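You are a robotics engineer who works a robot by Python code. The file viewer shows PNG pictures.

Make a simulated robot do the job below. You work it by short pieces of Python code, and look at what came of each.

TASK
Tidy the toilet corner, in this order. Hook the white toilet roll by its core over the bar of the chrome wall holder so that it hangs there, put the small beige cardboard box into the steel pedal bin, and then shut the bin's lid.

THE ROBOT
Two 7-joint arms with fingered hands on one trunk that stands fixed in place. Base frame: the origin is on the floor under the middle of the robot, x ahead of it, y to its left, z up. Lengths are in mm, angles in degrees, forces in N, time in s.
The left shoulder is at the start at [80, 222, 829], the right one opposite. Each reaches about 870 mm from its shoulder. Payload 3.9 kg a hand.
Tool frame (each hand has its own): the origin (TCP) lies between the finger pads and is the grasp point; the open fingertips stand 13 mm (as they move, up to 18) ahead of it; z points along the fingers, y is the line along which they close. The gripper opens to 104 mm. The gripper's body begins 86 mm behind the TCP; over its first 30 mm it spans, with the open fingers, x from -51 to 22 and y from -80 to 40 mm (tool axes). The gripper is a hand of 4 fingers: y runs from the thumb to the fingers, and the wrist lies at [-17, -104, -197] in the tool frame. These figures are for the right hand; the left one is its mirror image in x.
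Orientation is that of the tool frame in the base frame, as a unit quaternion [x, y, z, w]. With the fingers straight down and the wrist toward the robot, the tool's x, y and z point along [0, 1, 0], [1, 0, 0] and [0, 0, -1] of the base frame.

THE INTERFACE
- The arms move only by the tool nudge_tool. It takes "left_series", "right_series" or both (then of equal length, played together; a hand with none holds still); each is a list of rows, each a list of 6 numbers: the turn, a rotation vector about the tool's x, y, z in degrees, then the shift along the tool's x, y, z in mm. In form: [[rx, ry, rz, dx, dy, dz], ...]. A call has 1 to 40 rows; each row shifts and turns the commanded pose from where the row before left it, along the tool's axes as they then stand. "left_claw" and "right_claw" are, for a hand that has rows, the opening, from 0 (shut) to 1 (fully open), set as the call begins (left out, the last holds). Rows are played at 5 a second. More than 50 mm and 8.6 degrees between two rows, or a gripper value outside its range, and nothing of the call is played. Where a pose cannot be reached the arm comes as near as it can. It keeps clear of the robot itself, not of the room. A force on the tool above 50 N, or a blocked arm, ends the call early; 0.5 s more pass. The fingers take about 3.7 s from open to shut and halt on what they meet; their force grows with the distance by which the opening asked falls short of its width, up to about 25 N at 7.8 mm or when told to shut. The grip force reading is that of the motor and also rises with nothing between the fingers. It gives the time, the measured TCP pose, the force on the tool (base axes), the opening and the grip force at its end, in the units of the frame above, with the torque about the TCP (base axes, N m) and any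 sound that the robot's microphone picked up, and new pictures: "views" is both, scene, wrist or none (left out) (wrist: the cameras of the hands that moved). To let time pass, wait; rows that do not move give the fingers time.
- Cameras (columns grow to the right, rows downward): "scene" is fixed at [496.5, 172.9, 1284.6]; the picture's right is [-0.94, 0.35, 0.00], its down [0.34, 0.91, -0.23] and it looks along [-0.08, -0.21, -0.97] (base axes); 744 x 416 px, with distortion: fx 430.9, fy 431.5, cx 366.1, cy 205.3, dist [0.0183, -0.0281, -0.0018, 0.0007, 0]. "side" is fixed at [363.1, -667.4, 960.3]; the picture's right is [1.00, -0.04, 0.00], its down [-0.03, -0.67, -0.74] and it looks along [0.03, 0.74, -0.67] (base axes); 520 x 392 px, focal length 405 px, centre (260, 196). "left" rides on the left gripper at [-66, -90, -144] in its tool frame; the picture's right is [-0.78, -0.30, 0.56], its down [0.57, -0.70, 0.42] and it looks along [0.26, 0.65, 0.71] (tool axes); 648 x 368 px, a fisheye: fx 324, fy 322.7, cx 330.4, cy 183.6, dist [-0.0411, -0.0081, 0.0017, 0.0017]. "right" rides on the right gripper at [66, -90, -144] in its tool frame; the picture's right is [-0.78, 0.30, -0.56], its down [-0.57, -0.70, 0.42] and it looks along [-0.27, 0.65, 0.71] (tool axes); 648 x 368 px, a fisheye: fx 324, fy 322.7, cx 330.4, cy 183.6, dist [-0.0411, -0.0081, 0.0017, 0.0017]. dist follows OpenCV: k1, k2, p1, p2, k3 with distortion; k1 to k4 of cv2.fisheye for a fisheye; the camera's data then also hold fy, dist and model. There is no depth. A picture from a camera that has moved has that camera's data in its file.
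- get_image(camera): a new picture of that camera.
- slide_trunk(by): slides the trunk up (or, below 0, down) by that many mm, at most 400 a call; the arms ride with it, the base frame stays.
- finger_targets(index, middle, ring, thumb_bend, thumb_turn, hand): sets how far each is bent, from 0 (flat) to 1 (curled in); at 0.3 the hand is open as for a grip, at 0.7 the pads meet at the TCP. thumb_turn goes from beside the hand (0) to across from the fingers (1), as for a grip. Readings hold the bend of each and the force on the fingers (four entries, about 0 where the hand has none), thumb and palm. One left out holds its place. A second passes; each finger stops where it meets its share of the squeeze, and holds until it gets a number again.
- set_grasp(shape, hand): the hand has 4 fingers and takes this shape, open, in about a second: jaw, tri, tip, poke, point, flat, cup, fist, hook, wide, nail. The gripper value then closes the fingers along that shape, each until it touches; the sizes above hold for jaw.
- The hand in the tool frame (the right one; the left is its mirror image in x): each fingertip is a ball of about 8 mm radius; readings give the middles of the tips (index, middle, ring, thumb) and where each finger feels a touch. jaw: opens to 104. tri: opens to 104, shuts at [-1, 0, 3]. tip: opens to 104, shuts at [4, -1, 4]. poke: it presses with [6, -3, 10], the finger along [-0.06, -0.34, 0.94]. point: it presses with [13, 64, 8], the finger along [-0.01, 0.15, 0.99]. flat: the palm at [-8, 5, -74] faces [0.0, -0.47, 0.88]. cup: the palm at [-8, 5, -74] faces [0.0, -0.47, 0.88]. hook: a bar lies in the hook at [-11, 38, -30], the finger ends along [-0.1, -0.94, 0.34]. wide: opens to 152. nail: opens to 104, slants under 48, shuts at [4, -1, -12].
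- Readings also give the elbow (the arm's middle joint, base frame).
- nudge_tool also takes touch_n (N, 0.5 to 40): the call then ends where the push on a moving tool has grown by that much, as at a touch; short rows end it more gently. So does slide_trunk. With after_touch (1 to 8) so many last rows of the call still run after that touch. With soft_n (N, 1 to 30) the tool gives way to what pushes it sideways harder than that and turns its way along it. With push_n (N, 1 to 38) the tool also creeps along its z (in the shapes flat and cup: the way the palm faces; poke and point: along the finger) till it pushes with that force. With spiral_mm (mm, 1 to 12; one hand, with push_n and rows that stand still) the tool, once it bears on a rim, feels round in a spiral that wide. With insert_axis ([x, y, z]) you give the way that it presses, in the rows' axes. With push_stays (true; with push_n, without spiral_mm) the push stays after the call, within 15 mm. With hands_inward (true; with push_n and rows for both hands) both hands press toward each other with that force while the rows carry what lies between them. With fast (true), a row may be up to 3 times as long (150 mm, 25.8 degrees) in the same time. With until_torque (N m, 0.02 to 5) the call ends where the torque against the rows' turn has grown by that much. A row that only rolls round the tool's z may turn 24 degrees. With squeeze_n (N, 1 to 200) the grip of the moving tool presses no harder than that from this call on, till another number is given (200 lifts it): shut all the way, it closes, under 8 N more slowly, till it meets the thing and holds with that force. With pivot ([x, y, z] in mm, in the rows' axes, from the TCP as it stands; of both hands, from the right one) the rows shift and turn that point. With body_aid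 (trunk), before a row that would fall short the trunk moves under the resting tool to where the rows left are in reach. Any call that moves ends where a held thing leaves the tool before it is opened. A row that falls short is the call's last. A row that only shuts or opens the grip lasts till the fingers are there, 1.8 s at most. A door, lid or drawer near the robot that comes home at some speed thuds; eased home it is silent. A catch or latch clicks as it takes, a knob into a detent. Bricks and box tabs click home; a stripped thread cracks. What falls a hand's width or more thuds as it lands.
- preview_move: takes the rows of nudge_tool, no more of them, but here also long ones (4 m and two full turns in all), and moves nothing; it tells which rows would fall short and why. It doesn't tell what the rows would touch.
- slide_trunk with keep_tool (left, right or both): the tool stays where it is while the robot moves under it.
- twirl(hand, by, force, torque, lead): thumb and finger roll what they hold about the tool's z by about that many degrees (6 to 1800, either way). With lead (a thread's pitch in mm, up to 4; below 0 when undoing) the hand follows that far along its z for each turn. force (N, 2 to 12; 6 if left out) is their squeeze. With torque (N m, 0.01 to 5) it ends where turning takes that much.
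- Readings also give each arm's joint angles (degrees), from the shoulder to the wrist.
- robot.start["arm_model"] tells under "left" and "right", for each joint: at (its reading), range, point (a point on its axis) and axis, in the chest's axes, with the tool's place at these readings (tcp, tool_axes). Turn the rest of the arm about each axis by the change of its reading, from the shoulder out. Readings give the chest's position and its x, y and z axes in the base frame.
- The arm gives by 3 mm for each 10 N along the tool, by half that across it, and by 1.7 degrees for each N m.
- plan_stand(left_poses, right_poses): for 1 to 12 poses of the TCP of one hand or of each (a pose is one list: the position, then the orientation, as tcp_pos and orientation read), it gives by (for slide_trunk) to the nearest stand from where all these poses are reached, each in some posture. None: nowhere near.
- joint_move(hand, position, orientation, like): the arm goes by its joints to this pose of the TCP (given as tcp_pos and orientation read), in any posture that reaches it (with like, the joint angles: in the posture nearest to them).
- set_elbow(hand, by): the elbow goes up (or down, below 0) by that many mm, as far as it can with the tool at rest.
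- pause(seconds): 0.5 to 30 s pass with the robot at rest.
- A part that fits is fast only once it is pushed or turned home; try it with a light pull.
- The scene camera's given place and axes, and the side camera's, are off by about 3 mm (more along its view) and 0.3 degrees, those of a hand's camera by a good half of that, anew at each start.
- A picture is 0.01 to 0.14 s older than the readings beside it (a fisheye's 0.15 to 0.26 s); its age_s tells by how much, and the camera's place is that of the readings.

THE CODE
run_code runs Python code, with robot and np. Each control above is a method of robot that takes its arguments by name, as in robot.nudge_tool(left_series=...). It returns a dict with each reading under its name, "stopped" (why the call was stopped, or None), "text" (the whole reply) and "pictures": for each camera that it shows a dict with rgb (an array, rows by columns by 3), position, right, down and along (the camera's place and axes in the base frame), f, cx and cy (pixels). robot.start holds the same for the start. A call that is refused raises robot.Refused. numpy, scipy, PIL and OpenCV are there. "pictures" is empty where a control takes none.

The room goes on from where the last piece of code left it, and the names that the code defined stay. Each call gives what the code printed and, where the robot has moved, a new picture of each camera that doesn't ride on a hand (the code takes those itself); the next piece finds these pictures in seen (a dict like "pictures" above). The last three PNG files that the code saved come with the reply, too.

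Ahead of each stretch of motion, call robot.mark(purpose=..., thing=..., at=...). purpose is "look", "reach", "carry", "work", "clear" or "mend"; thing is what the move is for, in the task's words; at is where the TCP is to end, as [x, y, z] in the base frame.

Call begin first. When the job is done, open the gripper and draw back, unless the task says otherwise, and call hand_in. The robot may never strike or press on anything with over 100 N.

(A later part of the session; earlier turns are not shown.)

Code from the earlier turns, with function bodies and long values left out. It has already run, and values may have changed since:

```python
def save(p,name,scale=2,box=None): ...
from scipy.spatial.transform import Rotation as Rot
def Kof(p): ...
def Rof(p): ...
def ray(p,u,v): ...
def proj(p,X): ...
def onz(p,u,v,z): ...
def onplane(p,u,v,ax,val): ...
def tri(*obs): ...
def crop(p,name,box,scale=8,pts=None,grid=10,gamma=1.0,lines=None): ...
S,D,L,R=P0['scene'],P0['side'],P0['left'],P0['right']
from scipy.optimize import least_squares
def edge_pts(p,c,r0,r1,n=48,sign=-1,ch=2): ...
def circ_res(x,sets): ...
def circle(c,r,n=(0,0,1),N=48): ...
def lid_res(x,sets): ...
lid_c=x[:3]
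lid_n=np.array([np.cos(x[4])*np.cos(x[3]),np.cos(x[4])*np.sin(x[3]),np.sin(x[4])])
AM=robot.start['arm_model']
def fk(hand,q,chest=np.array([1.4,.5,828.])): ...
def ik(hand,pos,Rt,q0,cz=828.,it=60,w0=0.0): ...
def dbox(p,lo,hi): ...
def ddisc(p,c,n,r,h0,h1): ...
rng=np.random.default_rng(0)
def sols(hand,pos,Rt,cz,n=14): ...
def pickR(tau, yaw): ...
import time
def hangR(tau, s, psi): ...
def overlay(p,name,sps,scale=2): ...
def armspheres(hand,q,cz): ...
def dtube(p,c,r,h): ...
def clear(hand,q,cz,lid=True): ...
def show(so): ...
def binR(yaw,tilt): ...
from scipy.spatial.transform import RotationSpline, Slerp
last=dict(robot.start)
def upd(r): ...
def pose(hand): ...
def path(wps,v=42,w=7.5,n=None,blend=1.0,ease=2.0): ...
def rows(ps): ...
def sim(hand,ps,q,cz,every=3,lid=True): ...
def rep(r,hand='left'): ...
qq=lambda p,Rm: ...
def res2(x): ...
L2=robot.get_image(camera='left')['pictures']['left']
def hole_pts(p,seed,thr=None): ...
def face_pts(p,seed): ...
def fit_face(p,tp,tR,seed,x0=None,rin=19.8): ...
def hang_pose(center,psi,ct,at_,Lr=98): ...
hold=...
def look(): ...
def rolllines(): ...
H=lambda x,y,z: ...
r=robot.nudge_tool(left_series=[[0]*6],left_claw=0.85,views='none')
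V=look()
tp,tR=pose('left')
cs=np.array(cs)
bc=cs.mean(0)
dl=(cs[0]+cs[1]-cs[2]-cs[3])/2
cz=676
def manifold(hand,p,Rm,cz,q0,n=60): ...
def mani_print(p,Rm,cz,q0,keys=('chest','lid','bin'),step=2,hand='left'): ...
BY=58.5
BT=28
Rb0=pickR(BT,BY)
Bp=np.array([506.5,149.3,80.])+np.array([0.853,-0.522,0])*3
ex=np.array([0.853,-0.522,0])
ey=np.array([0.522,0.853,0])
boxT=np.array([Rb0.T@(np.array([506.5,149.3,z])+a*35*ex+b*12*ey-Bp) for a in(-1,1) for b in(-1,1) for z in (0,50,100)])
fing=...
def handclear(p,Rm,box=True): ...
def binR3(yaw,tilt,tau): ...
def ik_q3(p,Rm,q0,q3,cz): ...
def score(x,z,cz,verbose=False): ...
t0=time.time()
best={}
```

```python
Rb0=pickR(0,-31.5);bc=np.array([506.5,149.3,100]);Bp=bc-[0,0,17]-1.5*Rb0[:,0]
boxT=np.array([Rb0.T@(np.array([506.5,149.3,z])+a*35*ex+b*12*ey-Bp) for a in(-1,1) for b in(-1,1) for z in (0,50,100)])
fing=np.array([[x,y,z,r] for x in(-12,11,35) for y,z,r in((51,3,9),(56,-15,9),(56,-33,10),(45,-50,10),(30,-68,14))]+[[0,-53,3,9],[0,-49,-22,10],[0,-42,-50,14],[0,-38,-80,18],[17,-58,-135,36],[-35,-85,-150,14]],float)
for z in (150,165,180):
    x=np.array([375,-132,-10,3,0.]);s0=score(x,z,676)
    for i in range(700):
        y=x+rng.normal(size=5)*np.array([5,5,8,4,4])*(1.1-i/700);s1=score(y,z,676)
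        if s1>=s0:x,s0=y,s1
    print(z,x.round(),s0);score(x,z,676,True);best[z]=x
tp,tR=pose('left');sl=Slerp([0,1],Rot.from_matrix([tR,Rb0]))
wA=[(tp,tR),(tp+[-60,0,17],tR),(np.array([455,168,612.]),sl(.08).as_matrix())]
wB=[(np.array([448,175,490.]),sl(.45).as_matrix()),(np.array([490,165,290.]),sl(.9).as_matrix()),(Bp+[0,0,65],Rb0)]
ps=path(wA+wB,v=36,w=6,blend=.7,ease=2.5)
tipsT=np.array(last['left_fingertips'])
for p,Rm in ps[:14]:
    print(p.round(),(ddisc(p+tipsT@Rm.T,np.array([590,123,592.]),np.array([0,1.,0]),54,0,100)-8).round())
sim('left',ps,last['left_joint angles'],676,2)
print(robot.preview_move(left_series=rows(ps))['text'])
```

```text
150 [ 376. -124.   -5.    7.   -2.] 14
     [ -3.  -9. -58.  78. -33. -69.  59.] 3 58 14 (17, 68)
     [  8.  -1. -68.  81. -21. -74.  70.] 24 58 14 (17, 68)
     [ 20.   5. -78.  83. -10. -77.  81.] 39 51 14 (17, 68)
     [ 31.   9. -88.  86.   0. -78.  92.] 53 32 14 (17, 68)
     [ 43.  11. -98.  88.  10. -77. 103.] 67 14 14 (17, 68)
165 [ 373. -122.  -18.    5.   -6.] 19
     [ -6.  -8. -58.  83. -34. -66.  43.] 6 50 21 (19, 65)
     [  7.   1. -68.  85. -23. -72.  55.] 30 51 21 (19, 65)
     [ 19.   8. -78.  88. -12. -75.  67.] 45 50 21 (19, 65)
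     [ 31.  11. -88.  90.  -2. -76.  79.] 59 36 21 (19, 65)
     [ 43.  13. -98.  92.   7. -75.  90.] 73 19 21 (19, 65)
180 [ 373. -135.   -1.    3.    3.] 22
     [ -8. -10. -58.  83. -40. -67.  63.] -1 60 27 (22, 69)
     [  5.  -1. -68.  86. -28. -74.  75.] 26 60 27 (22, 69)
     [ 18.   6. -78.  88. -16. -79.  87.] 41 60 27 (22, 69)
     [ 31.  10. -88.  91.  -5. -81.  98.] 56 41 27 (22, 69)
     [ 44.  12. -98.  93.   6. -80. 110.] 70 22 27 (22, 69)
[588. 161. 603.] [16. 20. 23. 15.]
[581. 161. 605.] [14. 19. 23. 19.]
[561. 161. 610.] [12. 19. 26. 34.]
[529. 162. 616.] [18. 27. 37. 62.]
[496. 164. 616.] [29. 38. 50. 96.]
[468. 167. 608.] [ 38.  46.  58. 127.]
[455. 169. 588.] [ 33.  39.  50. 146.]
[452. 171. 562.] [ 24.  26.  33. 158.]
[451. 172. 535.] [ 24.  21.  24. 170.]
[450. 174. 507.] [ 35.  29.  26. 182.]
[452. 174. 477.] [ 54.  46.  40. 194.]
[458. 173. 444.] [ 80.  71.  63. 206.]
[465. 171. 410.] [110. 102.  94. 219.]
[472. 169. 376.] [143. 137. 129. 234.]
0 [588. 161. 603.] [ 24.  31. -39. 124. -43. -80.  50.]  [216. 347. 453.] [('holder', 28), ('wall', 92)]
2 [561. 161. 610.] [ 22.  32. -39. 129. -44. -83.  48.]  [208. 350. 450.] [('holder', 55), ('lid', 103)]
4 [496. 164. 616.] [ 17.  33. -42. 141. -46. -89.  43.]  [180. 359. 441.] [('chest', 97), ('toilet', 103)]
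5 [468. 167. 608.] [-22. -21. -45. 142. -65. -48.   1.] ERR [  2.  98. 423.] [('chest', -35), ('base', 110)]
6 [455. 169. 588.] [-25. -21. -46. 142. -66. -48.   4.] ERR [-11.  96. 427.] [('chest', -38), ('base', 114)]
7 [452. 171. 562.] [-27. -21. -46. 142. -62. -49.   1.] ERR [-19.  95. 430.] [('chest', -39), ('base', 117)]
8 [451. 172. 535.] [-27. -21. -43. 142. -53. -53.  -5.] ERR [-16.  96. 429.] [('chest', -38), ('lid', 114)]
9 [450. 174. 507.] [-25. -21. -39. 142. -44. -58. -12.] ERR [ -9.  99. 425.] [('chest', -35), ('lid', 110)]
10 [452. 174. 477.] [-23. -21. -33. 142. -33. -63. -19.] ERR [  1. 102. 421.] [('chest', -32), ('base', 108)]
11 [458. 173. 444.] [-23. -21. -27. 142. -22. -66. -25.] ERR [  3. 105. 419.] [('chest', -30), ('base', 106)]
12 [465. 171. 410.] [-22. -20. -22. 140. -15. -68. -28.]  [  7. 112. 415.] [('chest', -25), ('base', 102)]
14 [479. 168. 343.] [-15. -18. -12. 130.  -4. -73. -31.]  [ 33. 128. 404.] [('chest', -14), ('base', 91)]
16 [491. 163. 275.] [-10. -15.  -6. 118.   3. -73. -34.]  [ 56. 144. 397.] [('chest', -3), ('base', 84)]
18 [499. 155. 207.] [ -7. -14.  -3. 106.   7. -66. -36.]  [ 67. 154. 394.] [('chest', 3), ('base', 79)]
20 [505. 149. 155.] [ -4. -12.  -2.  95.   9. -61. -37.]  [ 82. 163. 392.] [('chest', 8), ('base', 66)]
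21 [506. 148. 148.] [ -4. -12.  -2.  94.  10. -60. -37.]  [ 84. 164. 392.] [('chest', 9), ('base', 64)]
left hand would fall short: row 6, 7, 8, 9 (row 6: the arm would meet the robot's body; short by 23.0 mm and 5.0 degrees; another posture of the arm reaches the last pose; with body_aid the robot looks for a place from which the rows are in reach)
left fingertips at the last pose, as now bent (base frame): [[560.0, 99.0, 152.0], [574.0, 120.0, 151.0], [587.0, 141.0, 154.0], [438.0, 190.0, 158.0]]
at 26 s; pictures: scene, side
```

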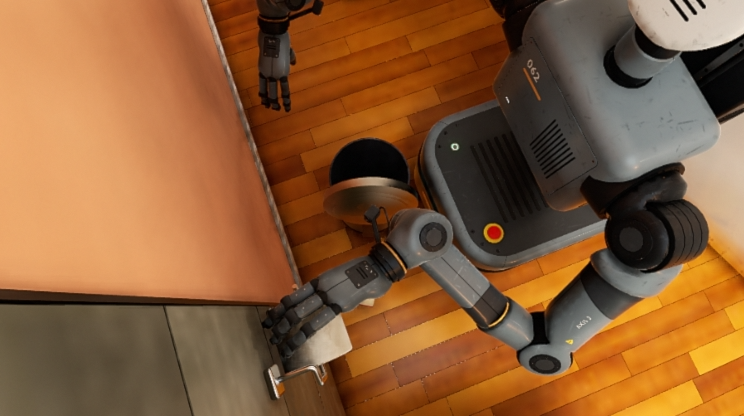

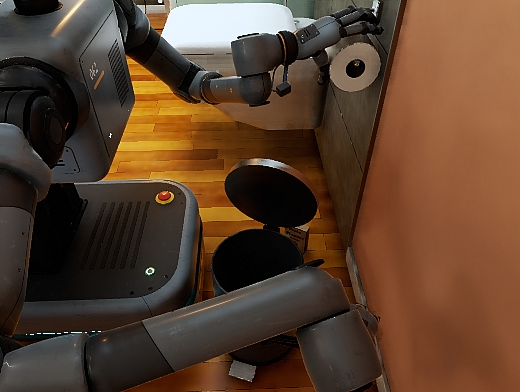

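```python
fw=np.vstack([np.c_[tipsT,[8]*4],[[x,y,z,r] for x in(-13,11,35) for y,z,r in((70,-20,10),(64,-38,11),(30,-68,14))],[[0,-62,-25,10],[0,-43,-50,12]]])
def rollclear(p,Rm):
    X=p+fw[:,:3]@Rm.T
    a=(ddisc(X,np.array([590,123,592.]),np.array([0,1.,0]),54,0,100)-fw[:,3]).min()
    b=(np.linalg.norm(X[:,None]-hold[None],axis=2).min(1)-fw[:,3]-4).min()
    return round(min(a,b))
def ik_pref(p,Rm,q,cz,q2=12):
    q,e=ik('left',p,Rm,q,cz)
    for i in range(12):
        if q[1]>=q2:break
        pp,_,pts,axs=fk('left',q,np.array([1.4,.5,cz]));J=np.vstack([np.cross(axs,pp-pts).T/300,axs.T]);nv=np.linalg.svd(J)[2][-1]
        if abs(nv[1])<.08:break
        q,e=ik('left',p,Rm,q+nv*np.sign(nv[1])*3,cz)
    return q,e
def sim2(ps,q,cz,every=2,extra=None,q2=12):
    for i,(p,Rm) in enumerate(ps):
        q,e=ik_pref(p,Rm,q,cz,q2);c=clear('left',q,cz);ks=sorted(c,key=c.get)[:3]
        if i%every==0 or i==len(ps)-1 or e>3e-3: print(i,p.round(),q.round(),'ERR' if e>3e-3 else '',[(k,c[k]) for k in ks],extra(p,Rm) if extra else '')
    return q
cands={}
for nm,(a,b,c_) in dict(A=([532,150,620,0],[482,118,600,.08],[470,128,480,.35]),B=([532,145,620,0],[490,95,595,.05],[478,115,480,.35]),C=([532,150,620,0],[478,125,590,0.0],[470,150,480,.2])).items():
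    w=[(tp,tR)]+[(np.array(x[:3],float),sl(x[3]).as_matrix()) for x in (a,b,c_)]+[(np.array([495,148,280.]),sl(.9).as_matrix()),(Bp+[0,0,65],Rb0)]
    ps=path(w,v=36,w=6,blend=.7,ease=2.5);cands[nm]=ps
    print(nm,[rollclear(*x) for x in ps[:13]]);sim2(ps,last['left_joint angles'],676,2)
    print(robot.preview_move(left_series=rows(ps))['text'])
```

```text
A [-1, 5, 13, 15, 17, 18, 4, 2, 16, 34, 53, 78, 104]
0 [588. 161. 603.] [ 24.  31. -39. 124. -43. -80.  50.]  [('holder', 28), ('wall', 92), ('lid', 97)] 
2 [562. 156. 610.] [ 23.  31. -40. 128. -44. -83.  48.]  [('holder', 54), ('lid', 99), ('chest', 115)] 
4 [505. 133. 607.] [ 21.  29. -46. 136. -48. -91.  43.]  [('chest', 99), ('holder', 109), ('lid', 110)] 
6 [478. 122. 558.] [ 14.  31. -50. 140. -45. -89.  44.]  [('chest', 71), ('lid', 97), ('toilet', 114)] 
8 [472. 127. 491.] [  5.  37. -48. 141. -37. -80.  47.]  [('chest', 67), ('lid', 78), ('toilet', 82)] 
10 [476. 133. 428.] [  1.  42. -44. 139. -24. -71.  47.]  [('toilet', 60), ('lid', 69), ('chest', 89)] 
12 [484. 139. 368.] [  0.  46. -41. 134.  -9. -62.  43.]  [('toilet', 43), ('lid', 74), ('chest', 122)] 
14 [492. 145. 307.] [  4.  50. -41. 126.   7. -55.  37.]  [('toilet', 32), ('lid', 91), ('wall', 130)] 
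16 [498. 148. 242.] [  8.  49. -45. 115.  16. -48.  31.]  [('toilet', 37), ('lid', 100), ('wall', 114)] 
18 [503. 148. 175.] [ 10.  44. -49. 103.  19. -40.  27.]  [('toilet', 54), ('lid', 100), ('wall', 104)] 
20 [506. 148. 148.] [ 12.  42. -51.  97.  21. -37.  25.]  [('toilet', 63), ('wall', 100), ('lid', 103)] 
every row is in reach
left fingertips at the last pose, as now bent (base frame): [[560.0, 99.0, 152.0], [574.0, 120.0, 151.0], [587.0, 142.0, 154.0], [438.0, 190.0, 158.0]]
B [-1, 5, 13, 15, 21, 19, 9, -2, 7, 26, 46, 72, 99]
0 [588. 161. 603.] [ 24.  31. -39. 124. -43. -80.  50.]  [('holder', 28), ('wall', 92), ('lid', 97)] 
2 [562. 153. 610.] [ 23.  31. -40. 128. -44. -84.  48.]  [('holder', 54), ('lid', 97), ('chest', 114)] 
4 [511. 120. 606.] [ 23.  27. -48. 133. -50. -91.  45.]  [('lid', 97), ('chest', 103), ('holder', 104)] 
6 [487. 102. 560.] [ 18.  27. -53. 136. -49. -91.  46.]  [('chest', 78), ('lid', 84), ('holder', 123)] 
8 [480. 112. 496.] [  9.  34. -50. 139. -39. -83.  47.]  [('lid', 67), ('chest', 72), ('toilet', 97)] 
10 [482. 123. 433.] [  3.  40. -46. 138. -25. -73.  47.]  [('lid', 60), ('toilet', 68), ('chest', 89)] 
12 [487. 133. 372.] [  2.  45. -42. 133. -10. -64.  43.]  [('toilet', 47), ('lid', 68), ('chest', 121)] 
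14 [492. 143. 310.] [  4.  49. -42. 126.   7. -55.  37.]  [('toilet', 33), ('lid', 89), ('wall', 130)] 
16 [498. 148. 244.] [  8.  49. -45. 116.  16. -48.  31.]  [('toilet', 36), ('lid', 100), ('wall', 115)] 
18 [503. 148. 176.] [ 10.  45. -50. 103.  19. -40.  27.]  [('toilet', 54), ('lid', 100), ('wall', 104)] 
20 [506. 148. 148.] [ 12.  43. -51.  97.  21. -37.  25.]  [('toilet', 63), ('wall', 100), ('lid', 103)] 
every row is in reach
left fingertips at the last pose, as now bent (base frame): [[560.0, 99.0, 152.0], [575.0, 119.0, 151.0], [587.0, 141.0, 154.0], [438.0, 190.0, 158.0]]
C [-1, 5, 13, 15, 15, 14, 7, 12, 26, 40, 55, 72, 93]
0 [587. 161. 603.] [ 24.  31. -39. 124. -43. -80.  50.]  [('holder', 28), ('wall', 92), ('lid', 97)] 
2 [561. 156. 610.] [ 23.  31. -40. 128. -44. -83.  48.]  [('holder', 55), ('lid', 99), ('chest', 115)] 
4 [502. 136. 601.] [ 19.  30. -48. 135. -52. -90.  47.]  [('lid', 97), ('chest', 98), ('holder', 114)] 
6 [475. 135. 547.] [ 11.  34. -52. 138. -54. -87.  52.]  [('chest', 72), ('lid', 74), ('toilet', 97)] 
8 [472. 148. 481.] [  2.  43. -50. 138. -48. -78.  58.]  [('toilet', 60), ('lid', 60), ('chest', 77)] 
10 [476. 149. 429.] [ -0.  47. -47. 137. -35. -70.  58.]  [('toilet', 42), ('lid', 62), ('chest', 94)] 
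12 [483. 149. 380.] [  1.  51. -45. 134. -20. -62.  54.]  [('toilet', 27), ('lid', 70), ('chest', 119)] 
14 [489. 149. 330.] [  5.  55. -45. 129.  -3. -55.  49.]  [('toilet', 16), ('lid', 83), ('wall', 142)] 
16 [495. 148. 278.] [ 10.  56. -49. 122.  12. -49.  41.]  [('toilet', 15), ('lid', 99), ('wall', 122)] 
18 [501. 148. 210.] [ 13.  52. -54. 110.  17. -41.  36.]  [('toilet', 30), ('lid', 100), ('wall', 110)] 
20 [505. 148. 155.] [ 16.  47. -57.  99.  19. -35.  33.]  [('toilet', 48), ('wall', 101), ('lid', 102)] 
21 [506. 148. 148.] [ 16.  46. -58.  97.  20. -34.  32.]  [('toilet', 51), ('wall', 100), ('lid', 103)] 
every row is in reach
left fingertips at the last pose, as now bent (base frame): [[560.0, 100.0, 152.0], [574.0, 120.0, 151.0], [587.0, 142.0, 154.0], [438.0, 191.0, 158.0]]
at 26 s; pictures: scene, side
```

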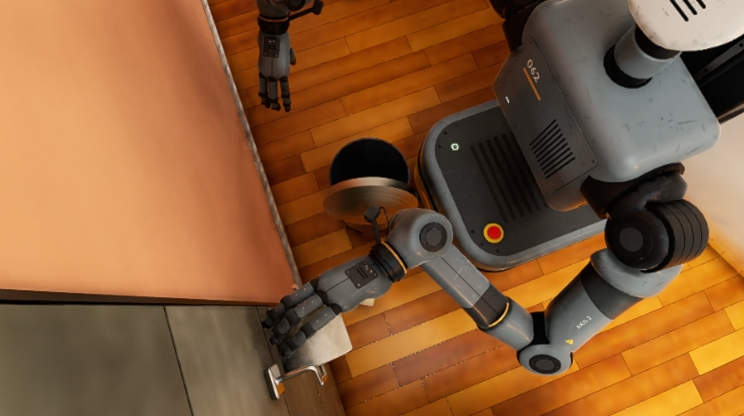

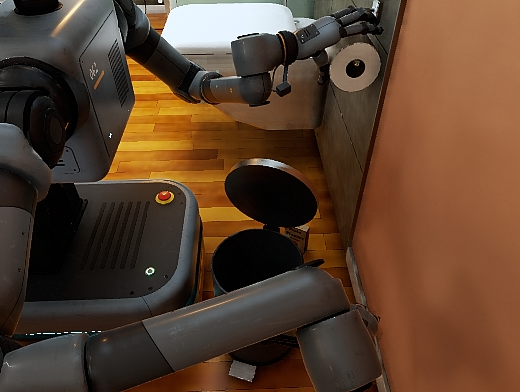

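```python
for nm,(a,b,c_) in dict(D=([532,148,620,0],[468,100,597,.0],[462,115,480,.27]),E=([532,148,620,0],[472,105,597,0],[466,118,480,.25])).items():
    W=[(tp,tR)]+[(np.array(x[:3],float),sl(x[3]).as_matrix()) for x in (a,b,c_)]+[(np.array([495,140,280.]),sl(.85).as_matrix()),(Bp+[0,0,60],Rb0)]
    ps=path(W[:3],v=30,w=6,blend=.7,ease=2)+path(W[2:],v=38,w=6,blend=.8,ease=2.5)[1:];cands[nm]=W
    print(nm,[rollclear(*x) for x in ps[:17]]);sim2(ps,last['left_joint angles'],676,2)
    print(robot.preview_move(left_series=rows(ps))['text'])
```

```text
D [-1, 5, 13, 17, 21, 32, 44, 48, 42, 28, 18, 24, 39, 56, 76, 102, 125]
0 [588. 161. 603.] [ 24.  31. -39. 124. -43. -80.  50.]  [('holder', 28), ('wall', 92), ('lid', 97)] 
2 [561. 155. 611.] [ 23.  31. -40. 128. -44. -83.  48.]  [('holder', 55), ('lid', 99), ('chest', 114)] 
4 [512. 133. 612.] [ 22.  28. -47. 134. -51. -90.  45.]  [('lid', 99), ('holder', 104), ('chest', 107)] 
6 [473. 104. 599.] [ 21.  25. -55. 135. -58. -96.  45.]  [('chest', 78), ('lid', 97), ('holder', 143)] 
8 [468. 101. 589.] [ 20.  25. -57. 135. -59. -96.  46.]  [('chest', 72), ('lid', 95), ('toilet', 144)] 
10 [465. 108. 532.] [ 12.  32. -56. 138. -52. -90.  50.]  [('chest', 61), ('lid', 73), ('toilet', 109)] 
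12 [466. 117. 462.] [  5.  40. -53. 138. -41. -79.  54.]  [('lid', 54), ('chest', 69), ('toilet', 72)] 
14 [475. 125. 402.] [  2.  45. -49. 136. -27. -69.  53.]  [('toilet', 49), ('lid', 50), ('chest', 97)] 
16 [485. 132. 342.] [  4.  50. -47. 130. -11. -60.  50.]  [('toilet', 32), ('lid', 61), ('chest', 134)] 
18 [494. 139. 281.] [  8.  52. -48. 122.   5. -51.  44.]  [('toilet', 25), ('lid', 82), ('wall', 127)] 
20 [501. 144. 209.] [ 12.  50. -53. 109.  12. -42.  38.]  [('toilet', 35), ('lid', 92), ('wall', 112)] 
22 [505. 148. 150.] [ 15.  46. -57.  98.  19. -35.  33.]  [('toilet', 51), ('wall', 102), ('lid', 102)] 
23 [506. 148. 143.] [ 16.  46. -58.  96.  20. -34.  32.]  [('toilet', 53), ('wall', 100), ('lid', 104)] 
every row is in reach
left fingertips at the last pose, as now bent (base frame): [[559.0, 99.0, 147.0], [574.0, 120.0, 146.0], [586.0, 141.0, 149.0], [438.0, 190.0, 153.0]]
E [-1, 5, 13, 16, 20, 29, 40, 44, 38, 25, 13, 19, 33, 49, 66, 88, 113]
0 [588. 161. 603.] [ 24.  31. -39. 124. -43. -80.  50.]  [('holder', 28), ('wall', 92), ('lid', 97)] 
2 [562. 155. 610.] [ 23.  31. -40. 128. -44. -83.  48.]  [('holder', 54), ('lid', 99), ('chest', 115)] 
4 [515. 135. 612.] [ 22.  29. -46. 134. -50. -90.  45.]  [('lid', 100), ('holder', 101), ('chest', 108)] 
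6 [477. 109. 599.] [ 21.  26. -54. 135. -58. -95.  46.]  [('chest', 80), ('lid', 97), ('holder', 139)] 
8 [472. 106. 590.] [ 20.  26. -55. 135. -58. -95.  46.]  [('chest', 74), ('lid', 93), ('toilet', 140)] 
10 [469. 112. 535.] [ 12.  32. -55. 137. -53. -89.  51.]  [('chest', 65), ('lid', 70), ('toilet', 109)] 
12 [469. 119. 469.] [  5.  39. -53. 138. -44. -80.  55.]  [('lid', 52), ('chest', 71), ('toilet', 75)] 
14 [476. 125. 413.] [  3.  45. -49. 136. -31. -71.  55.]  [('lid', 48), ('toilet', 52), ('chest', 93)] 
16 [484. 131. 359.] [  3.  49. -47. 132. -16. -62.  52.]  [('toilet', 35), ('lid', 57), ('chest', 125)] 
18 [491. 137. 304.] [  6.  52. -47. 125.  -1. -54.  46.]  [('toilet', 25), ('lid', 75), ('wall', 135)] 
20 [498. 142. 240.] [ 10.  52. -51. 115.  10. -45.  41.]  [('toilet', 29), ('lid', 89), ('wall', 118)] 
22 [504. 146. 171.] [ 14.  48. -56. 102.  16. -37.  35.]  [('toilet', 44), ('lid', 97), ('wall', 105)] 
24 [506. 148. 143.] [ 16.  46. -58.  96.  19. -34.  33.]  [('toilet', 52), ('wall', 100), ('lid', 104)] 
every row is in reach
left fingertips at the last pose, as now bent (base frame): [[559.0, 100.0, 147.0], [574.0, 120.0, 146.0], [586.0, 142.0, 149.0], [438.0, 190.0, 153.0]]
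at 26 s; pictures: scene, side
```

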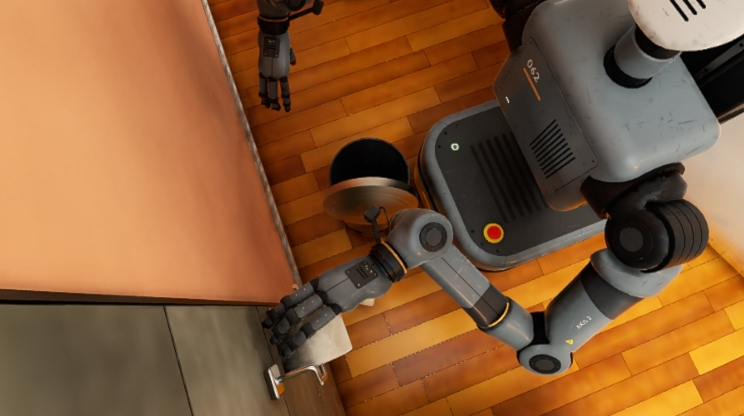

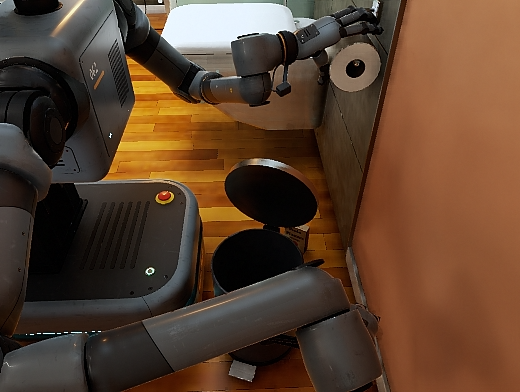

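```python
W=cands['D']
robot.mark(purpose='clear',thing='white toilet roll',at=[468.,100.,597.])
r=robot.nudge_tool(left_series=rows(path(W[:3],v=30,w=6,blend=.7,ease=2)),views='none');upd(r);print(r['stopped'],r['left_tcp_pos'],r['left_joint angles'],r['left_contact_force'])
assert r['stopped'] is None and np.linalg.norm(pose('left')[0]-W[2][0])<6
ps=path([pose('left')]+W[3:],v=38,w=6,blend=.8,ease=2.5)
t=robot.preview_move(left_series=rows(ps))['text'];print(t);assert t.startswith('every row')
robot.mark(purpose='reach',thing='small beige cardboard box',at=[float(x) for x in Bp.round()])
r=robot.nudge_tool(left_series=rows(ps),left_claw=0.62,views='none');rep(r)
V=look();tp,tR=pose('left');print([(tp+tR@np.array(f)).round() for f in last['left_fingertips']])
def boxlines(c=bc):
    top=[c+a*35*ex+b*12*ey for a,b in((-1,-1),(1,-1),(1,1),(-1,1),(-1,-1))];return [np.array(top),np.array(top)-[0,0,100]]
crop(V['left'],'a.png',(0,0,648,368),2,grid=50,gamma=.8,lines=boxlines())
crop(V['scene'],'b.png',(220,240,440,416),5,lines=boxlines())
crop(V['side'],'c.png',(300,0,410,110),8)
```

```text
None [467.6, 101.6, 596.4] [20.6, 24.9, -56.1, 134.8, -59.6, -95.8, 45.7] [0.6, -0.1, 0.5]
every row is in reach
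left fingertips at the last pose, as now bent (base frame): [[560.0, 98.0, 148.0], [574.0, 118.0, 147.0], [587.0, 140.0, 150.0], [443.0, 186.0, 148.0]]
t 31.6 stopped None
   left_tcp_pos [507.8, 146.8, 142.5]
   left_orientation [0.873, 0.488, 0.001, 0.0]
   left_contact_force [-1.0, -0.3, -0.2]
   left_moment [0.0, -0.03, 0.03]
   left_opening 93.2
   left_gripper_force 0.0
   left_shape wide
   left_bend [0.34, 0.34, 0.34, 0.35, 0.98]
   left_finger forces [0.0, 0.1, 0.0, 0.0, 0.0, 0.0]
   left_fingertips [[-12.5, 52.7, 4.9], [10.9, 55.2, 4.5], [34.4, 54.9, -0.2], [-0.6, -56.4, 2.0]]
   left_joint angles [16.1, 45.3, -57.7, 95.3, 20.0, -33.7, 31.4]
   left_elbow [165.3, 405.4, 470.4]
   left joints allow a turn about the tool's z of [30.0, -120.0]
   trunk travel left (down, up) [-130.0, 810.0]
   chest position [0.8, -0.6, 675.6]
[array([546., 109., 138.]), array([561., 127., 138.]), array([573., 147., 143.]), array([459., 176., 140.])]
at 32 s; pictures: scene, side, a.png, b.png, c.png
```

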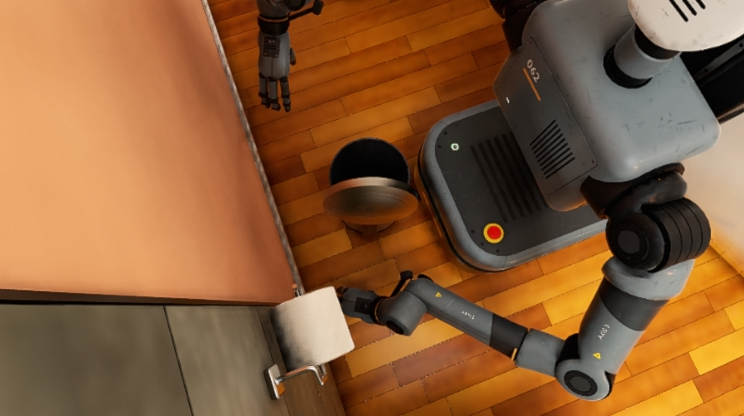

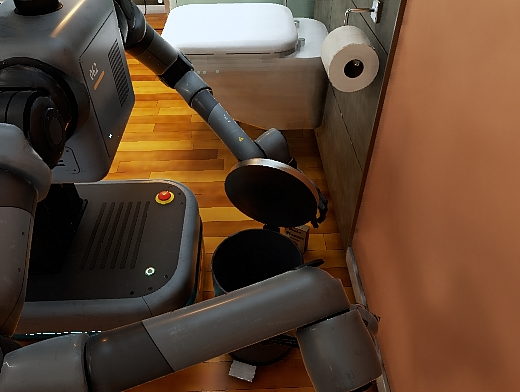

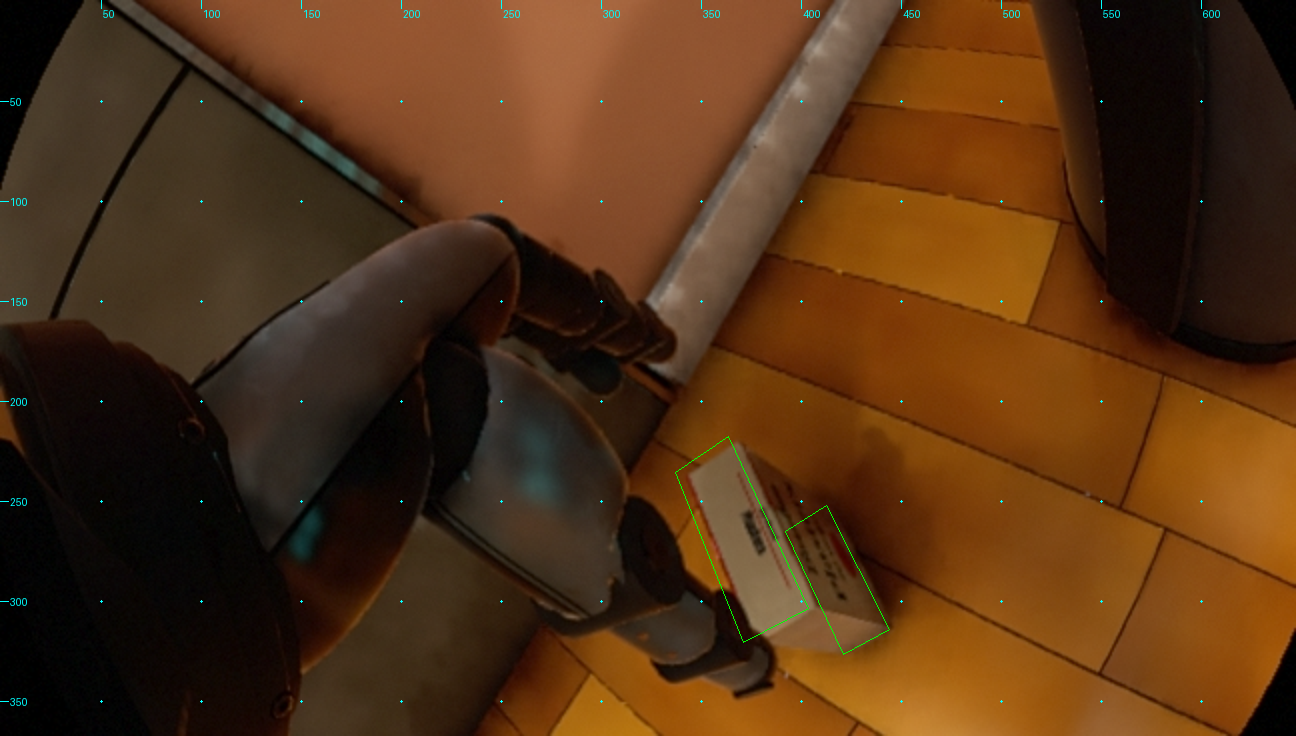

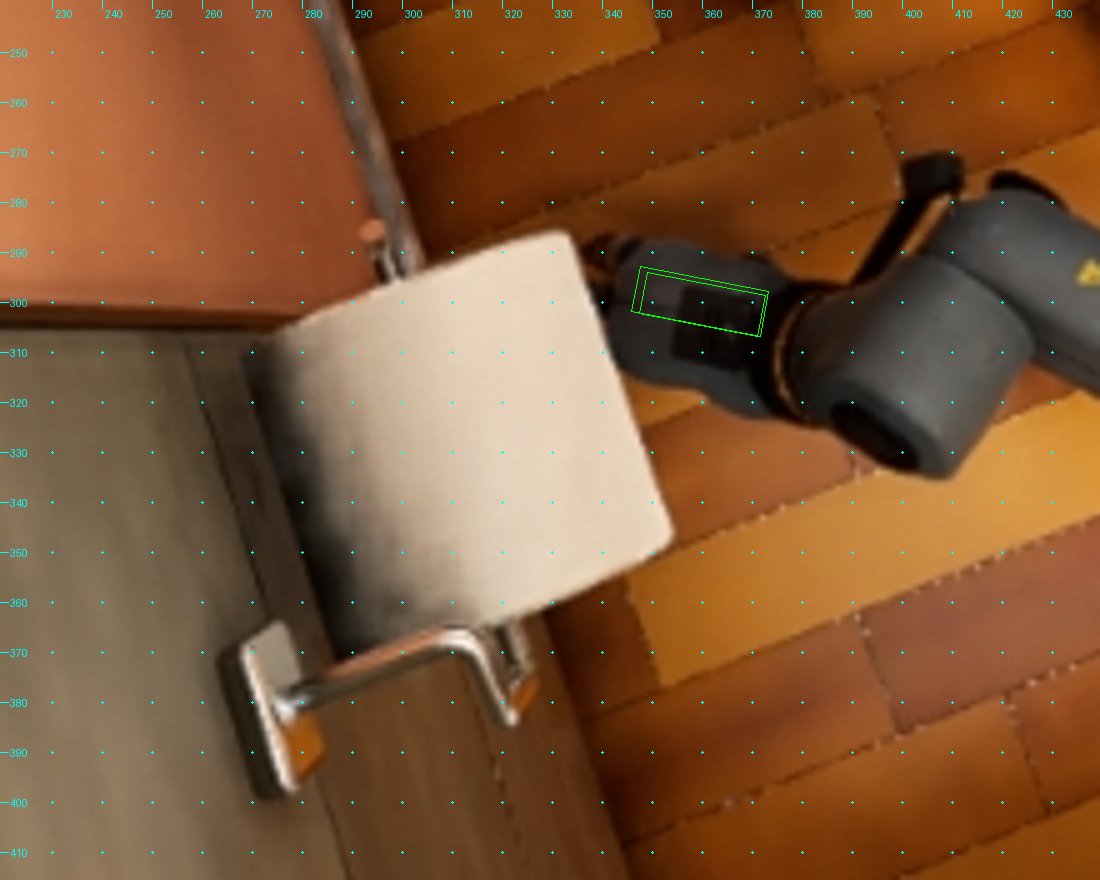

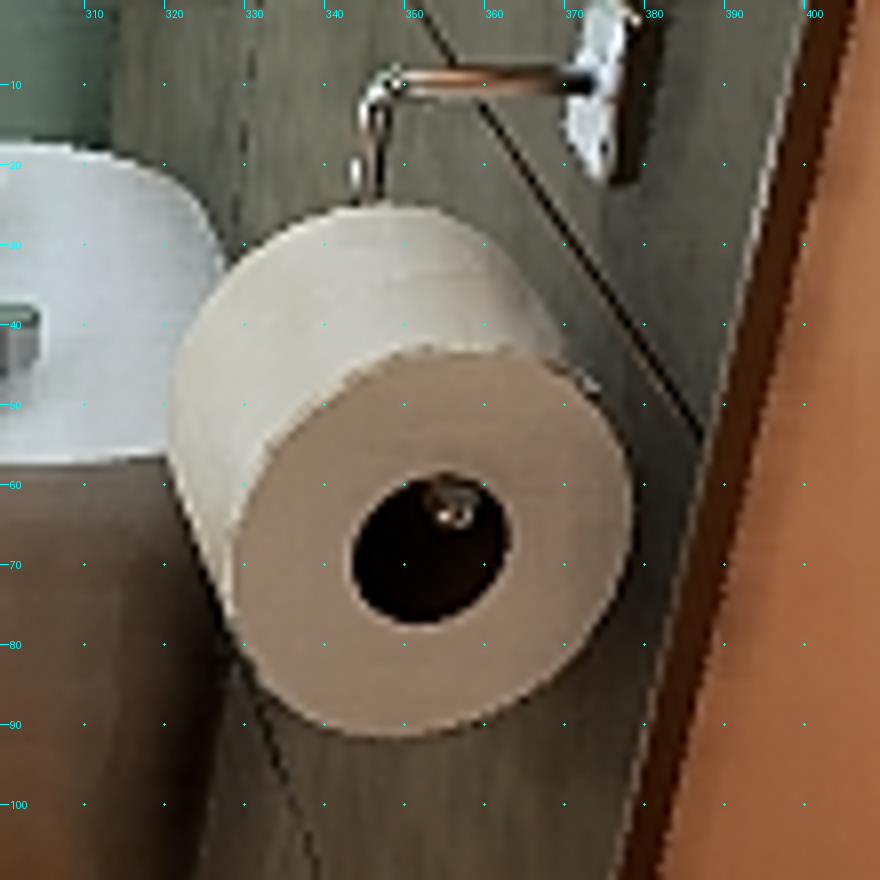

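```python
Lb=V['left']
obs=[((1,-1,1),(368,220)),((1,1,1),(344,236.5)),((-1,-1,1),(405.5,303.5)),((-1,1,1),(376,320)),((-1,-1,0),(443,314)),((-1,1,0),(421,326))]
obs2=[((1,-1,1),(444.5,238)),((1,1,1),(430,225)),((-1,1,1),(414,254)),((-1,-1,1),(430.5,268.5))]
def bres(x):
    e1=np.array([np.cos(x[2]),np.sin(x[2]),0]);e2=np.array([-e1[1],e1[0],0])
    P=lambda k:np.array([x[0],x[1],x[3]*k[2]])+k[0]*x[4]/2*e1+k[1]*x[5]/2*e2
    return np.concatenate([proj(Lb,P(k))[0]-uv for k,uv in obs]+[.3*(proj(L2,P(k))[0]-uv) for k,uv in obs2])
f=least_squares(bres,[506,149,-.55,97,70,24],x_scale=[1,1,.01,1,1,1]);print(f.x,np.degrees(f.x[2]),f.fun)
crop(Lb,'a.png',(320,200,470,350),7,gamma=.6)
```

```text
[506.208 148.538  -0.567  95.166  68.878  22.695] -32.50098608258258 [ 0.065  0.164 -0.8   -0.181 -0.134  0.565 -0.583 -0.362  0.375 -0.18   0.639 -0.529 -0.392  1.273 -0.026  1.534 -0.252  1.005 -0.544  0.874]
at 32 s; pictures: a.png
```

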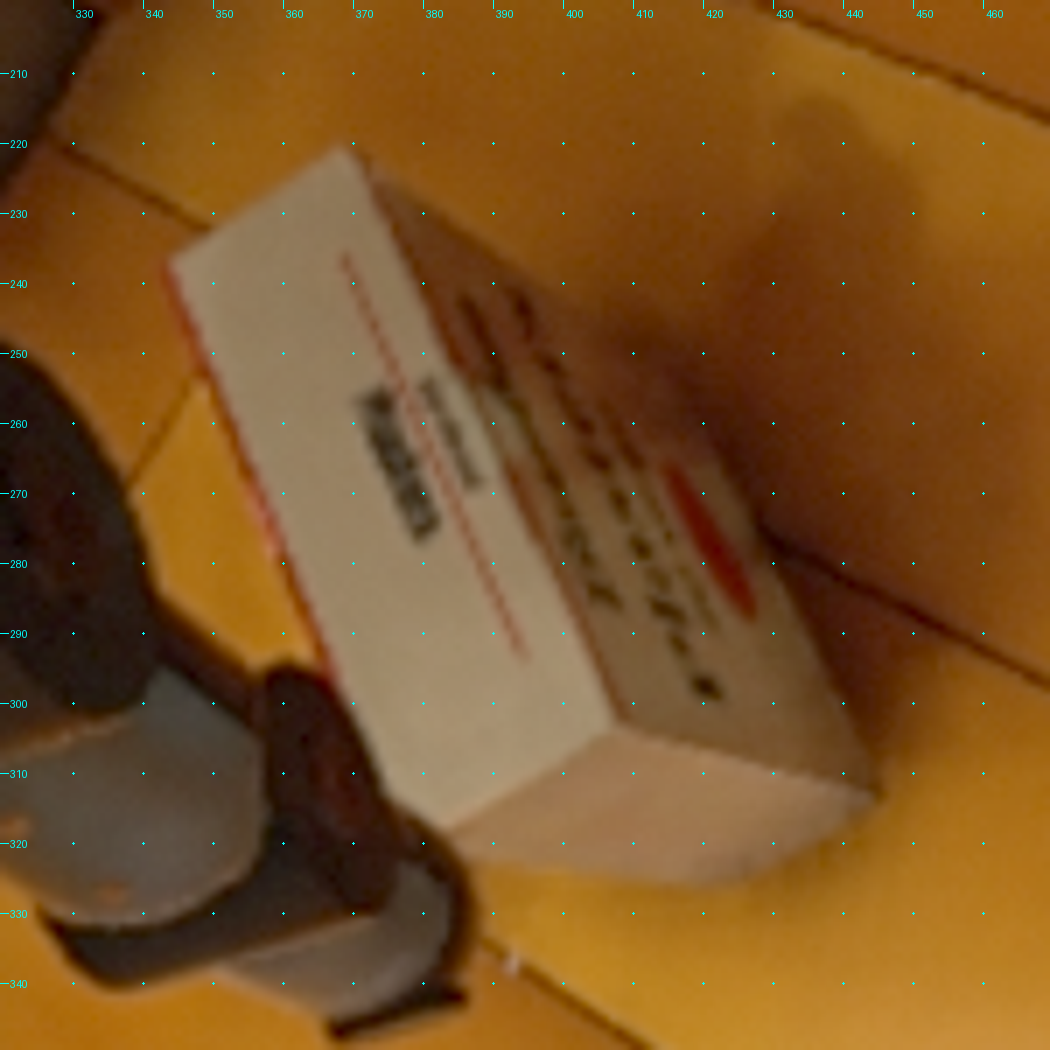

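```python
Rb0=pickR(0,-32.5);bc=np.array([506.2,148.5,95]);Bp=bc-[0,0,14]-0.5*Rb0[:,0]+1.0*Rb0[:,1]
r=robot.nudge_tool(left_series=rows(path([pose('left'),(Bp,Rb0)],v=20)),views='none');upd(r);print(r['stopped'],r['left_tcp_pos'],r['left_finger forces'],r['left_contact_force'])
assert max(r['left_finger forces'])<1
r=robot.nudge_tool(left_series=[[0]*6],left_claw=0.0,squeeze_n=5,views='none');rep(r)
V=look();crop(V['left'],'a.png',(0,0,648,368),2,grid=50,gamma=.7)
```

```text
None [506.9, 147.2, 81.0] [0.0, 0.0, 0.0, 0.0, 0.0, 0.1] [-0.8, -0.3, 0.5]
t 34.8 stopped None
   left_tcp_pos [506.7, 146.4, 80.9]
   left_orientation [0.877, 0.48, 0.0, -0.001]
   left_contact_force [0.0, 0.1, -0.8]
   left_mean force [-0.17, 0.23, -0.04]
   left_moment [-0.01, -0.02, -0.02]
   left_opening 67.6
   left_gripper_force 4.5
   left_shape wide
   left_bend [0.44, 0.44, 0.49, 0.44, 1.0]
   left_finger forces [3.7, 1.4, 0.0, 0.1, 5.4, 0.0]
   left_fingertips [[-11.7, 41.3, 3.9], [11.2, 42.3, 4.8], [33.1, 34.7, 0.0], [0.2, -41.3, 3.6]]
   left_touch [[-8.8, 36.3, 4.1], [11.1, 34.8, 4.5], None, [0.2, -34.0, 3.0]]
   left_joint angles [16.1, 38.1, -59.7, 81.6, 18.5, -25.6, 28.5]
   left_elbow [169.1, 376.8, 449.0]
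   left joints allow a turn about the tool's z of [20.0, -90.0]
   trunk travel left (down, up) [-130.0, 810.0]
   chest position [0.7, -0.6, 675.6]
at 35 s; pictures: scene, side, a.png
```

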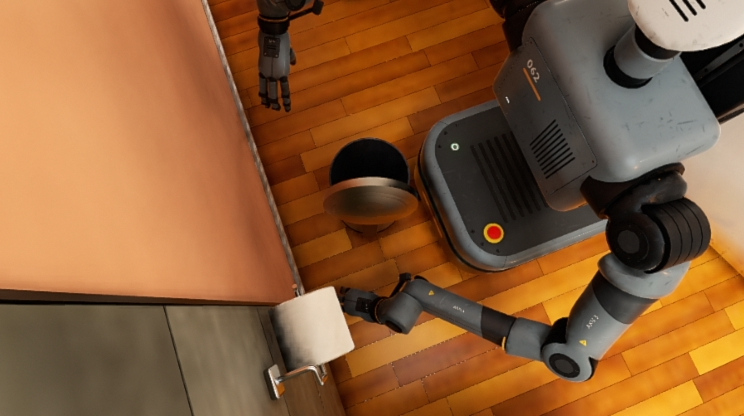

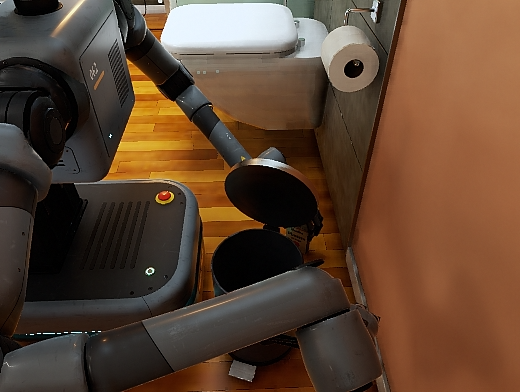

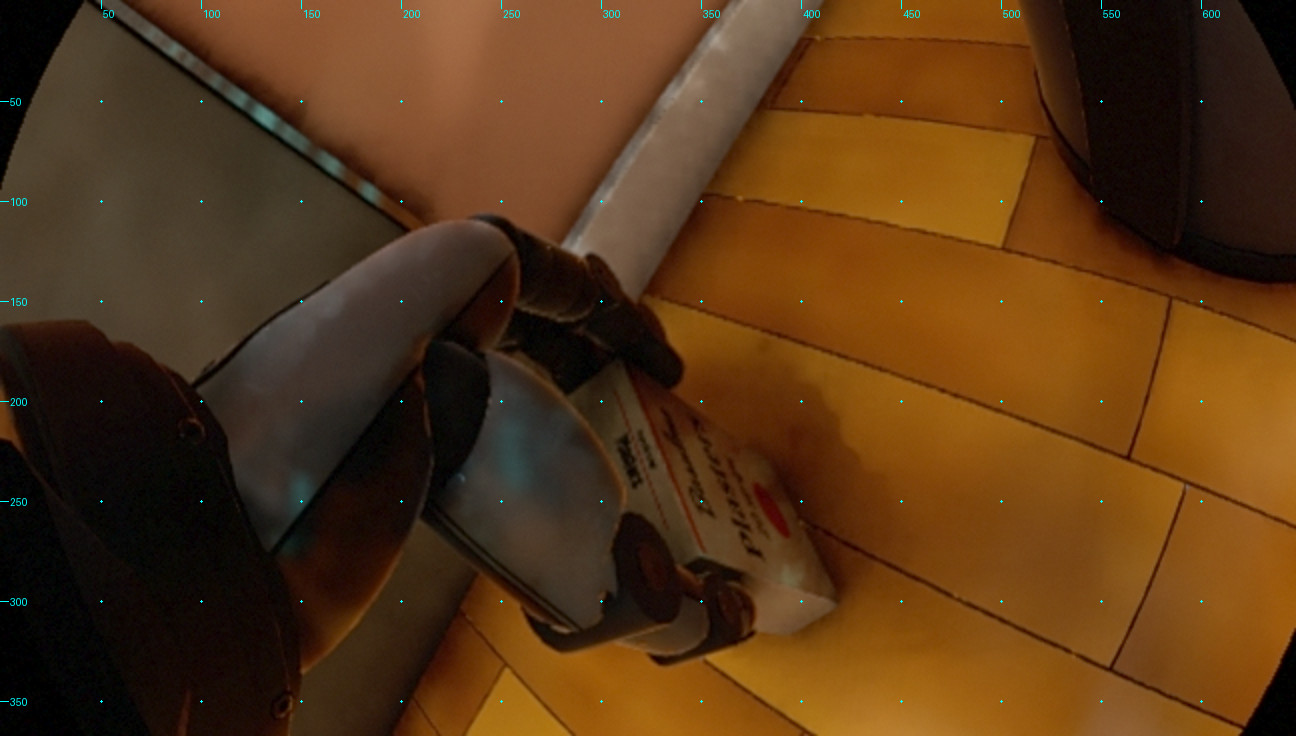

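```python
tp,tR=pose('left')
boxT=np.array([[x,y,z] for x in(-11,13) for y in(-35,0,35) for z in(-14,20,50,81)],float)
spR=np.vstack([armspheres('right',last['right_joint angles'],676),np.c_[pose('right')[0]+np.array(last['right_fingertips'])@pose('right')[1].T,[15]*4]])
def extra(p,Rm):
    X=np.vstack([np.c_[p+fing[:,:3]@Rm.T,fing[:,3]],np.c_[p+boxT@Rm.T,np.zeros(len(boxT))]])
    return handclear(p,Rm),'roll',round((ddisc(X[:,:3],np.array([590,100,592.]),np.array([0,1.,0]),54,0,123)-X[:,3]).min()),'wall',round(655-(X[:,0]+X[:,3]).max())
def mk(v): return (np.array(v[:3],float),binR3(*v[3:6]))
Wc=[(tp,tR),mk([503,138,180,-32.5,0,0]),mk([485,65,500,-32,-22,0]),mk([490,-45,585,-32,-32,0]),mk([440,-165,530,-25,-22,0]),mk([378,-152,375,-10,0,0])]
ps=path(Wc,v=38,w=6,blend=1.0,ease=2.5)
q=sim2(ps,last['left_joint angles'],676,1,extra,q2=8)
print(robot.preview_move(left_series=rows(ps))['text'])
Wd=[Wc[-1],mk([374,-140,260,-7,2,0]),mk([375,-127,155,-5,6,0])]
ps2=path(Wd,v=25,w=6,blend=1.0,ease=2)
sim2(ps2,q,676,1,extra,q2=8)
print(robot.preview_move(left_series=rows(ps)+rows(ps2))['text'])
```

```text
0 [507. 146.  81.] [ 16.  38. -60.  82.  19. -26.  28.]  [('toilet', 85), ('base', 94), ('wall', 99)] ((167, 153), 'roll', 306, 'wall', 72)
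1 [506. 146.  88.] [ 16.  39. -60.  84.  19. -27.  29.]  [('toilet', 81), ('base', 98), ('wall', 99)] ((167, 149), 'roll', 299, 'wall', 73)
2 [506. 144. 111.] [ 16.  42. -59.  89.  19. -30.  30.]  [('toilet', 70), ('wall', 100), ('base', 108)] ((164, 141), 'roll', 278, 'wall', 73)
3 [504. 140. 146.] [ 16.  45. -58.  97.  20. -34.  31.]  [('toilet', 55), ('lid', 98), ('wall', 102)] ((161, 133), 'roll', 246, 'wall', 75)
4 [503. 135. 183.] [ 16.  49. -56. 104.  20. -38.  32.]  [('toilet', 42), ('lid', 94), ('wall', 105)] ((156, 131), 'roll', 214, 'wall', 77)
5 [501. 129. 219.] [ 15.  51. -54. 111.  20. -41.  34.]  [('toilet', 32), ('lid', 93), ('wall', 109)] ((150, 118), 'roll', 186, 'wall', 80)
6 [499. 121. 256.] [ 14.  53. -52. 117.  19. -43.  36.]  [('toilet', 24), ('lid', 92), ('wall', 114)] ((147, 111), 'roll', 161, 'wall', 83)
7 [497. 112. 292.] [ 14.  55. -50. 122.  18. -45.  38.]  [('toilet', 18), ('lid', 91), ('wall', 119)] ((142, 103), 'roll', 138, 'wall', 85)
8 [495. 104. 329.] [ 14.  57. -48. 127.  18. -47.  39.]  [('toilet', 14), ('lid', 90), ('wall', 124)] ((140, 97), 'roll', 119, 'wall', 88)
9 [493.  96. 365.] [ 14.  58. -46. 132.  18. -50.  41.]  [('toilet', 12), ('lid', 93), ('wall', 129)] ((133, 96), 'roll', 100, 'wall', 91)
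10 [491.  88. 401.] [ 15.  59. -44. 136.  18. -52.  42.]  [('toilet', 12), ('lid', 100), ('holder', 123)] ((133, 90), 'roll', 69, 'wall', 94)
11 [489.  79. 437.] [ 16.  59. -41. 140.  19. -55.  44.]  [('toilet', 13), ('holder', 103), ('lid', 113)] ((140, 87), 'roll', 43, 'wall', 97)
12 [487.  68. 472.] [ 13.  49. -35. 142.  20. -63.  36.]  [('toilet', 37), ('holder', 90), ('lid', 122)] ((154, 82), 'roll', 25, 'wall', 99)
13 [486.  51. 503.] [  9.  22. -28. 142.  13. -77.  16.]  [('holder', 87), ('chest', 93), ('lid', 125)] ((169, 72), 'roll', 23, 'wall', 100)
14 [487.  26. 528.] [ 13.  19. -31. 142.  10. -79.  19.]  [('chest', 84), ('holder', 95), ('lid', 126)] ((183, 58), 'roll', 40, 'wall', 100)
15 [488.  -2. 551.] [ 17.  16. -35. 140.   5. -80.  22.]  [('chest', 75), ('holder', 109), ('lid', 129)] ((197, 39), 'roll', 67, 'wall', 100)
16 [486. -32. 566.] [ 21.  13. -39. 138.   1. -81.  25.]  [('chest', 66), ('holder', 128), ('base', 132)] ((209, 22), 'roll', 96, 'wall', 102)
17 [480. -63. 570.] [ 25.   9. -44. 135.  -5. -83.  29.]  [('chest', 57), ('lid', 118), ('base', 129)] ((211, 27), 'roll', 127, 'wall', 108)
18 [469. -94. 561.] [ 29.   9. -50. 131.  -8. -86.  37.]  [('chest', 57), ('lid', 103), ('base', 139)] ((201, 23), 'roll', 159, 'wall', 119)
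19 [ 456. -124.  547.] [ 35.   9. -56. 127.  -8. -90.  46.]  [('chest', 61), ('lid', 90), ('base', 158)] ((187, 39), 'roll', 190, 'wall', 132)
20 [ 443. -147.  527.] [ 41.   9. -62. 124.  -7. -94.  55.]  [('chest', 65), ('lid', 80), ('base', 177)] ((169, 60), 'roll', 215, 'wall', 144)
21 [ 429. -158.  501.] [ 43.   9. -66. 121.  -5. -97.  62.]  [('chest', 64), ('lid', 73), ('base', 183)] ((145, 74), 'roll', 230, 'wall', 158)
22 [ 416. -159.  469.] [  44.    9.  -69.  119.   -2. -100.   68.]  [('chest', 64), ('lid', 66), ('base', 185)] ((119, 61), 'roll', 238, 'wall', 171)
23 [ 402. -157.  435.] [  43.    8.  -72.  118.   -0. -102.   73.]  [('lid', 57), ('chest', 58), ('base', 178)] ((88, 53), 'roll', 247, 'wall', 183)
24 [ 389. -154.  402.] [  41.    8.  -74.  115.    2. -103.   77.]  [('lid', 50), ('chest', 54), ('base', 172)] ((56, 45), 'roll', 258, 'wall', 196)
25 [ 381. -153.  382.] [  41.    8.  -76.  114.    4. -104.   80.]  [('lid', 51), ('chest', 53), ('base', 170)] ((44, 49), 'roll', 267, 'wall', 203)
26 [ 378. -152.  375.] [  42.    9.  -77.  114.    6. -104.   82.]  [('lid', 50), ('chest', 53), ('bin', 169)] ((42, 51), 'roll', 270, 'wall', 206)
every row is in reach
left fingertips at the last pose, as now bent (base frame): [[417.0, -169.0, 372.0], [421.0, -147.0, 372.0], [418.0, -124.0, 376.0], [338.0, -144.0, 373.0]]
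0 [ 378. -152.  375.] [  42.    9.  -77.  114.    6. -104.   82.]  [('lid', 50), ('chest', 53), ('bin', 169)] ((42, 51), 'roll', 270, 'wall', 206)
1 [ 378. -151.  369.] [  42.    9.  -77.  113.    5. -103.   83.]  [('lid', 49), ('chest', 53), ('bin', 163)] ((40, 51), 'roll', 272, 'wall', 206)
2 [ 377. -149.  350.] [  41.   10.  -79.  112.    4. -101.   84.]  [('lid', 46), ('chest', 57), ('bin', 147)] ((39, 53), 'roll', 279, 'wall', 207)
3 [ 376. -147.  326.] [ 39.  10. -81. 110.   3. -98.  85.]  [('lid', 42), ('chest', 63), ('bin', 126)] ((42, 54), 'roll', 290, 'wall', 208)
4 [ 375. -144.  302.] [ 38.  11. -82. 108.   2. -95.  87.]  [('lid', 38), ('chest', 64), ('bin', 107)] ((31, 57), 'roll', 300, 'wall', 208)
5 [ 375. -142.  277.] [ 37.  11. -84. 105.   1. -93.  88.]  [('lid', 34), ('chest', 63), ('bin', 89)] ((25, 59), 'roll', 308, 'wall', 209)
6 [ 374. -139.  253.] [ 36.  12. -85. 102.   0. -90.  90.]  [('lid', 32), ('chest', 63), ('bin', 74)] ((22, 61), 'roll', 317, 'wall', 209)
7 [ 374. -136.  228.] [ 35.  12. -86.  99.   0. -87.  91.]  [('lid', 31), ('bin', 61), ('chest', 62)] ((22, 62), 'roll', 327, 'wall', 209)
8 [ 375. -133.  204.] [ 34.  12. -87.  95.  -0. -84.  92.]  [('lid', 30), ('bin', 46), ('chest', 61)] ((23, 63), 'roll', 337, 'wall', 209)
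9 [ 375. -130.  179.] [ 33.  11. -88.  92.  -0. -80.  93.]  [('lid', 31), ('bin', 33), ('chest', 59)] ((23, 66), 'roll', 348, 'wall', 208)
10 [ 375. -128.  161.] [ 32.  11. -89.  88.  -0. -78.  94.]  [('bin', 19), ('lid', 32), ('base', 49)] ((18, 67), 'roll', 357, 'wall', 208)
11 [ 375. -127.  155.] [ 32.  10. -89.  87.   0. -77.  94.]  [('bin', 15), ('lid', 33), ('base', 44)] ((16, 67), 'roll', 360, 'wall', 208)
every row is in reach
left fingertips at the last pose, as now bent (base frame): [[414.0, -141.0, 147.0], [417.0, -119.0, 147.0], [412.0, -96.0, 152.0], [334.0, -123.0, 157.0]]
at 35 s; pictures: scene, side
```

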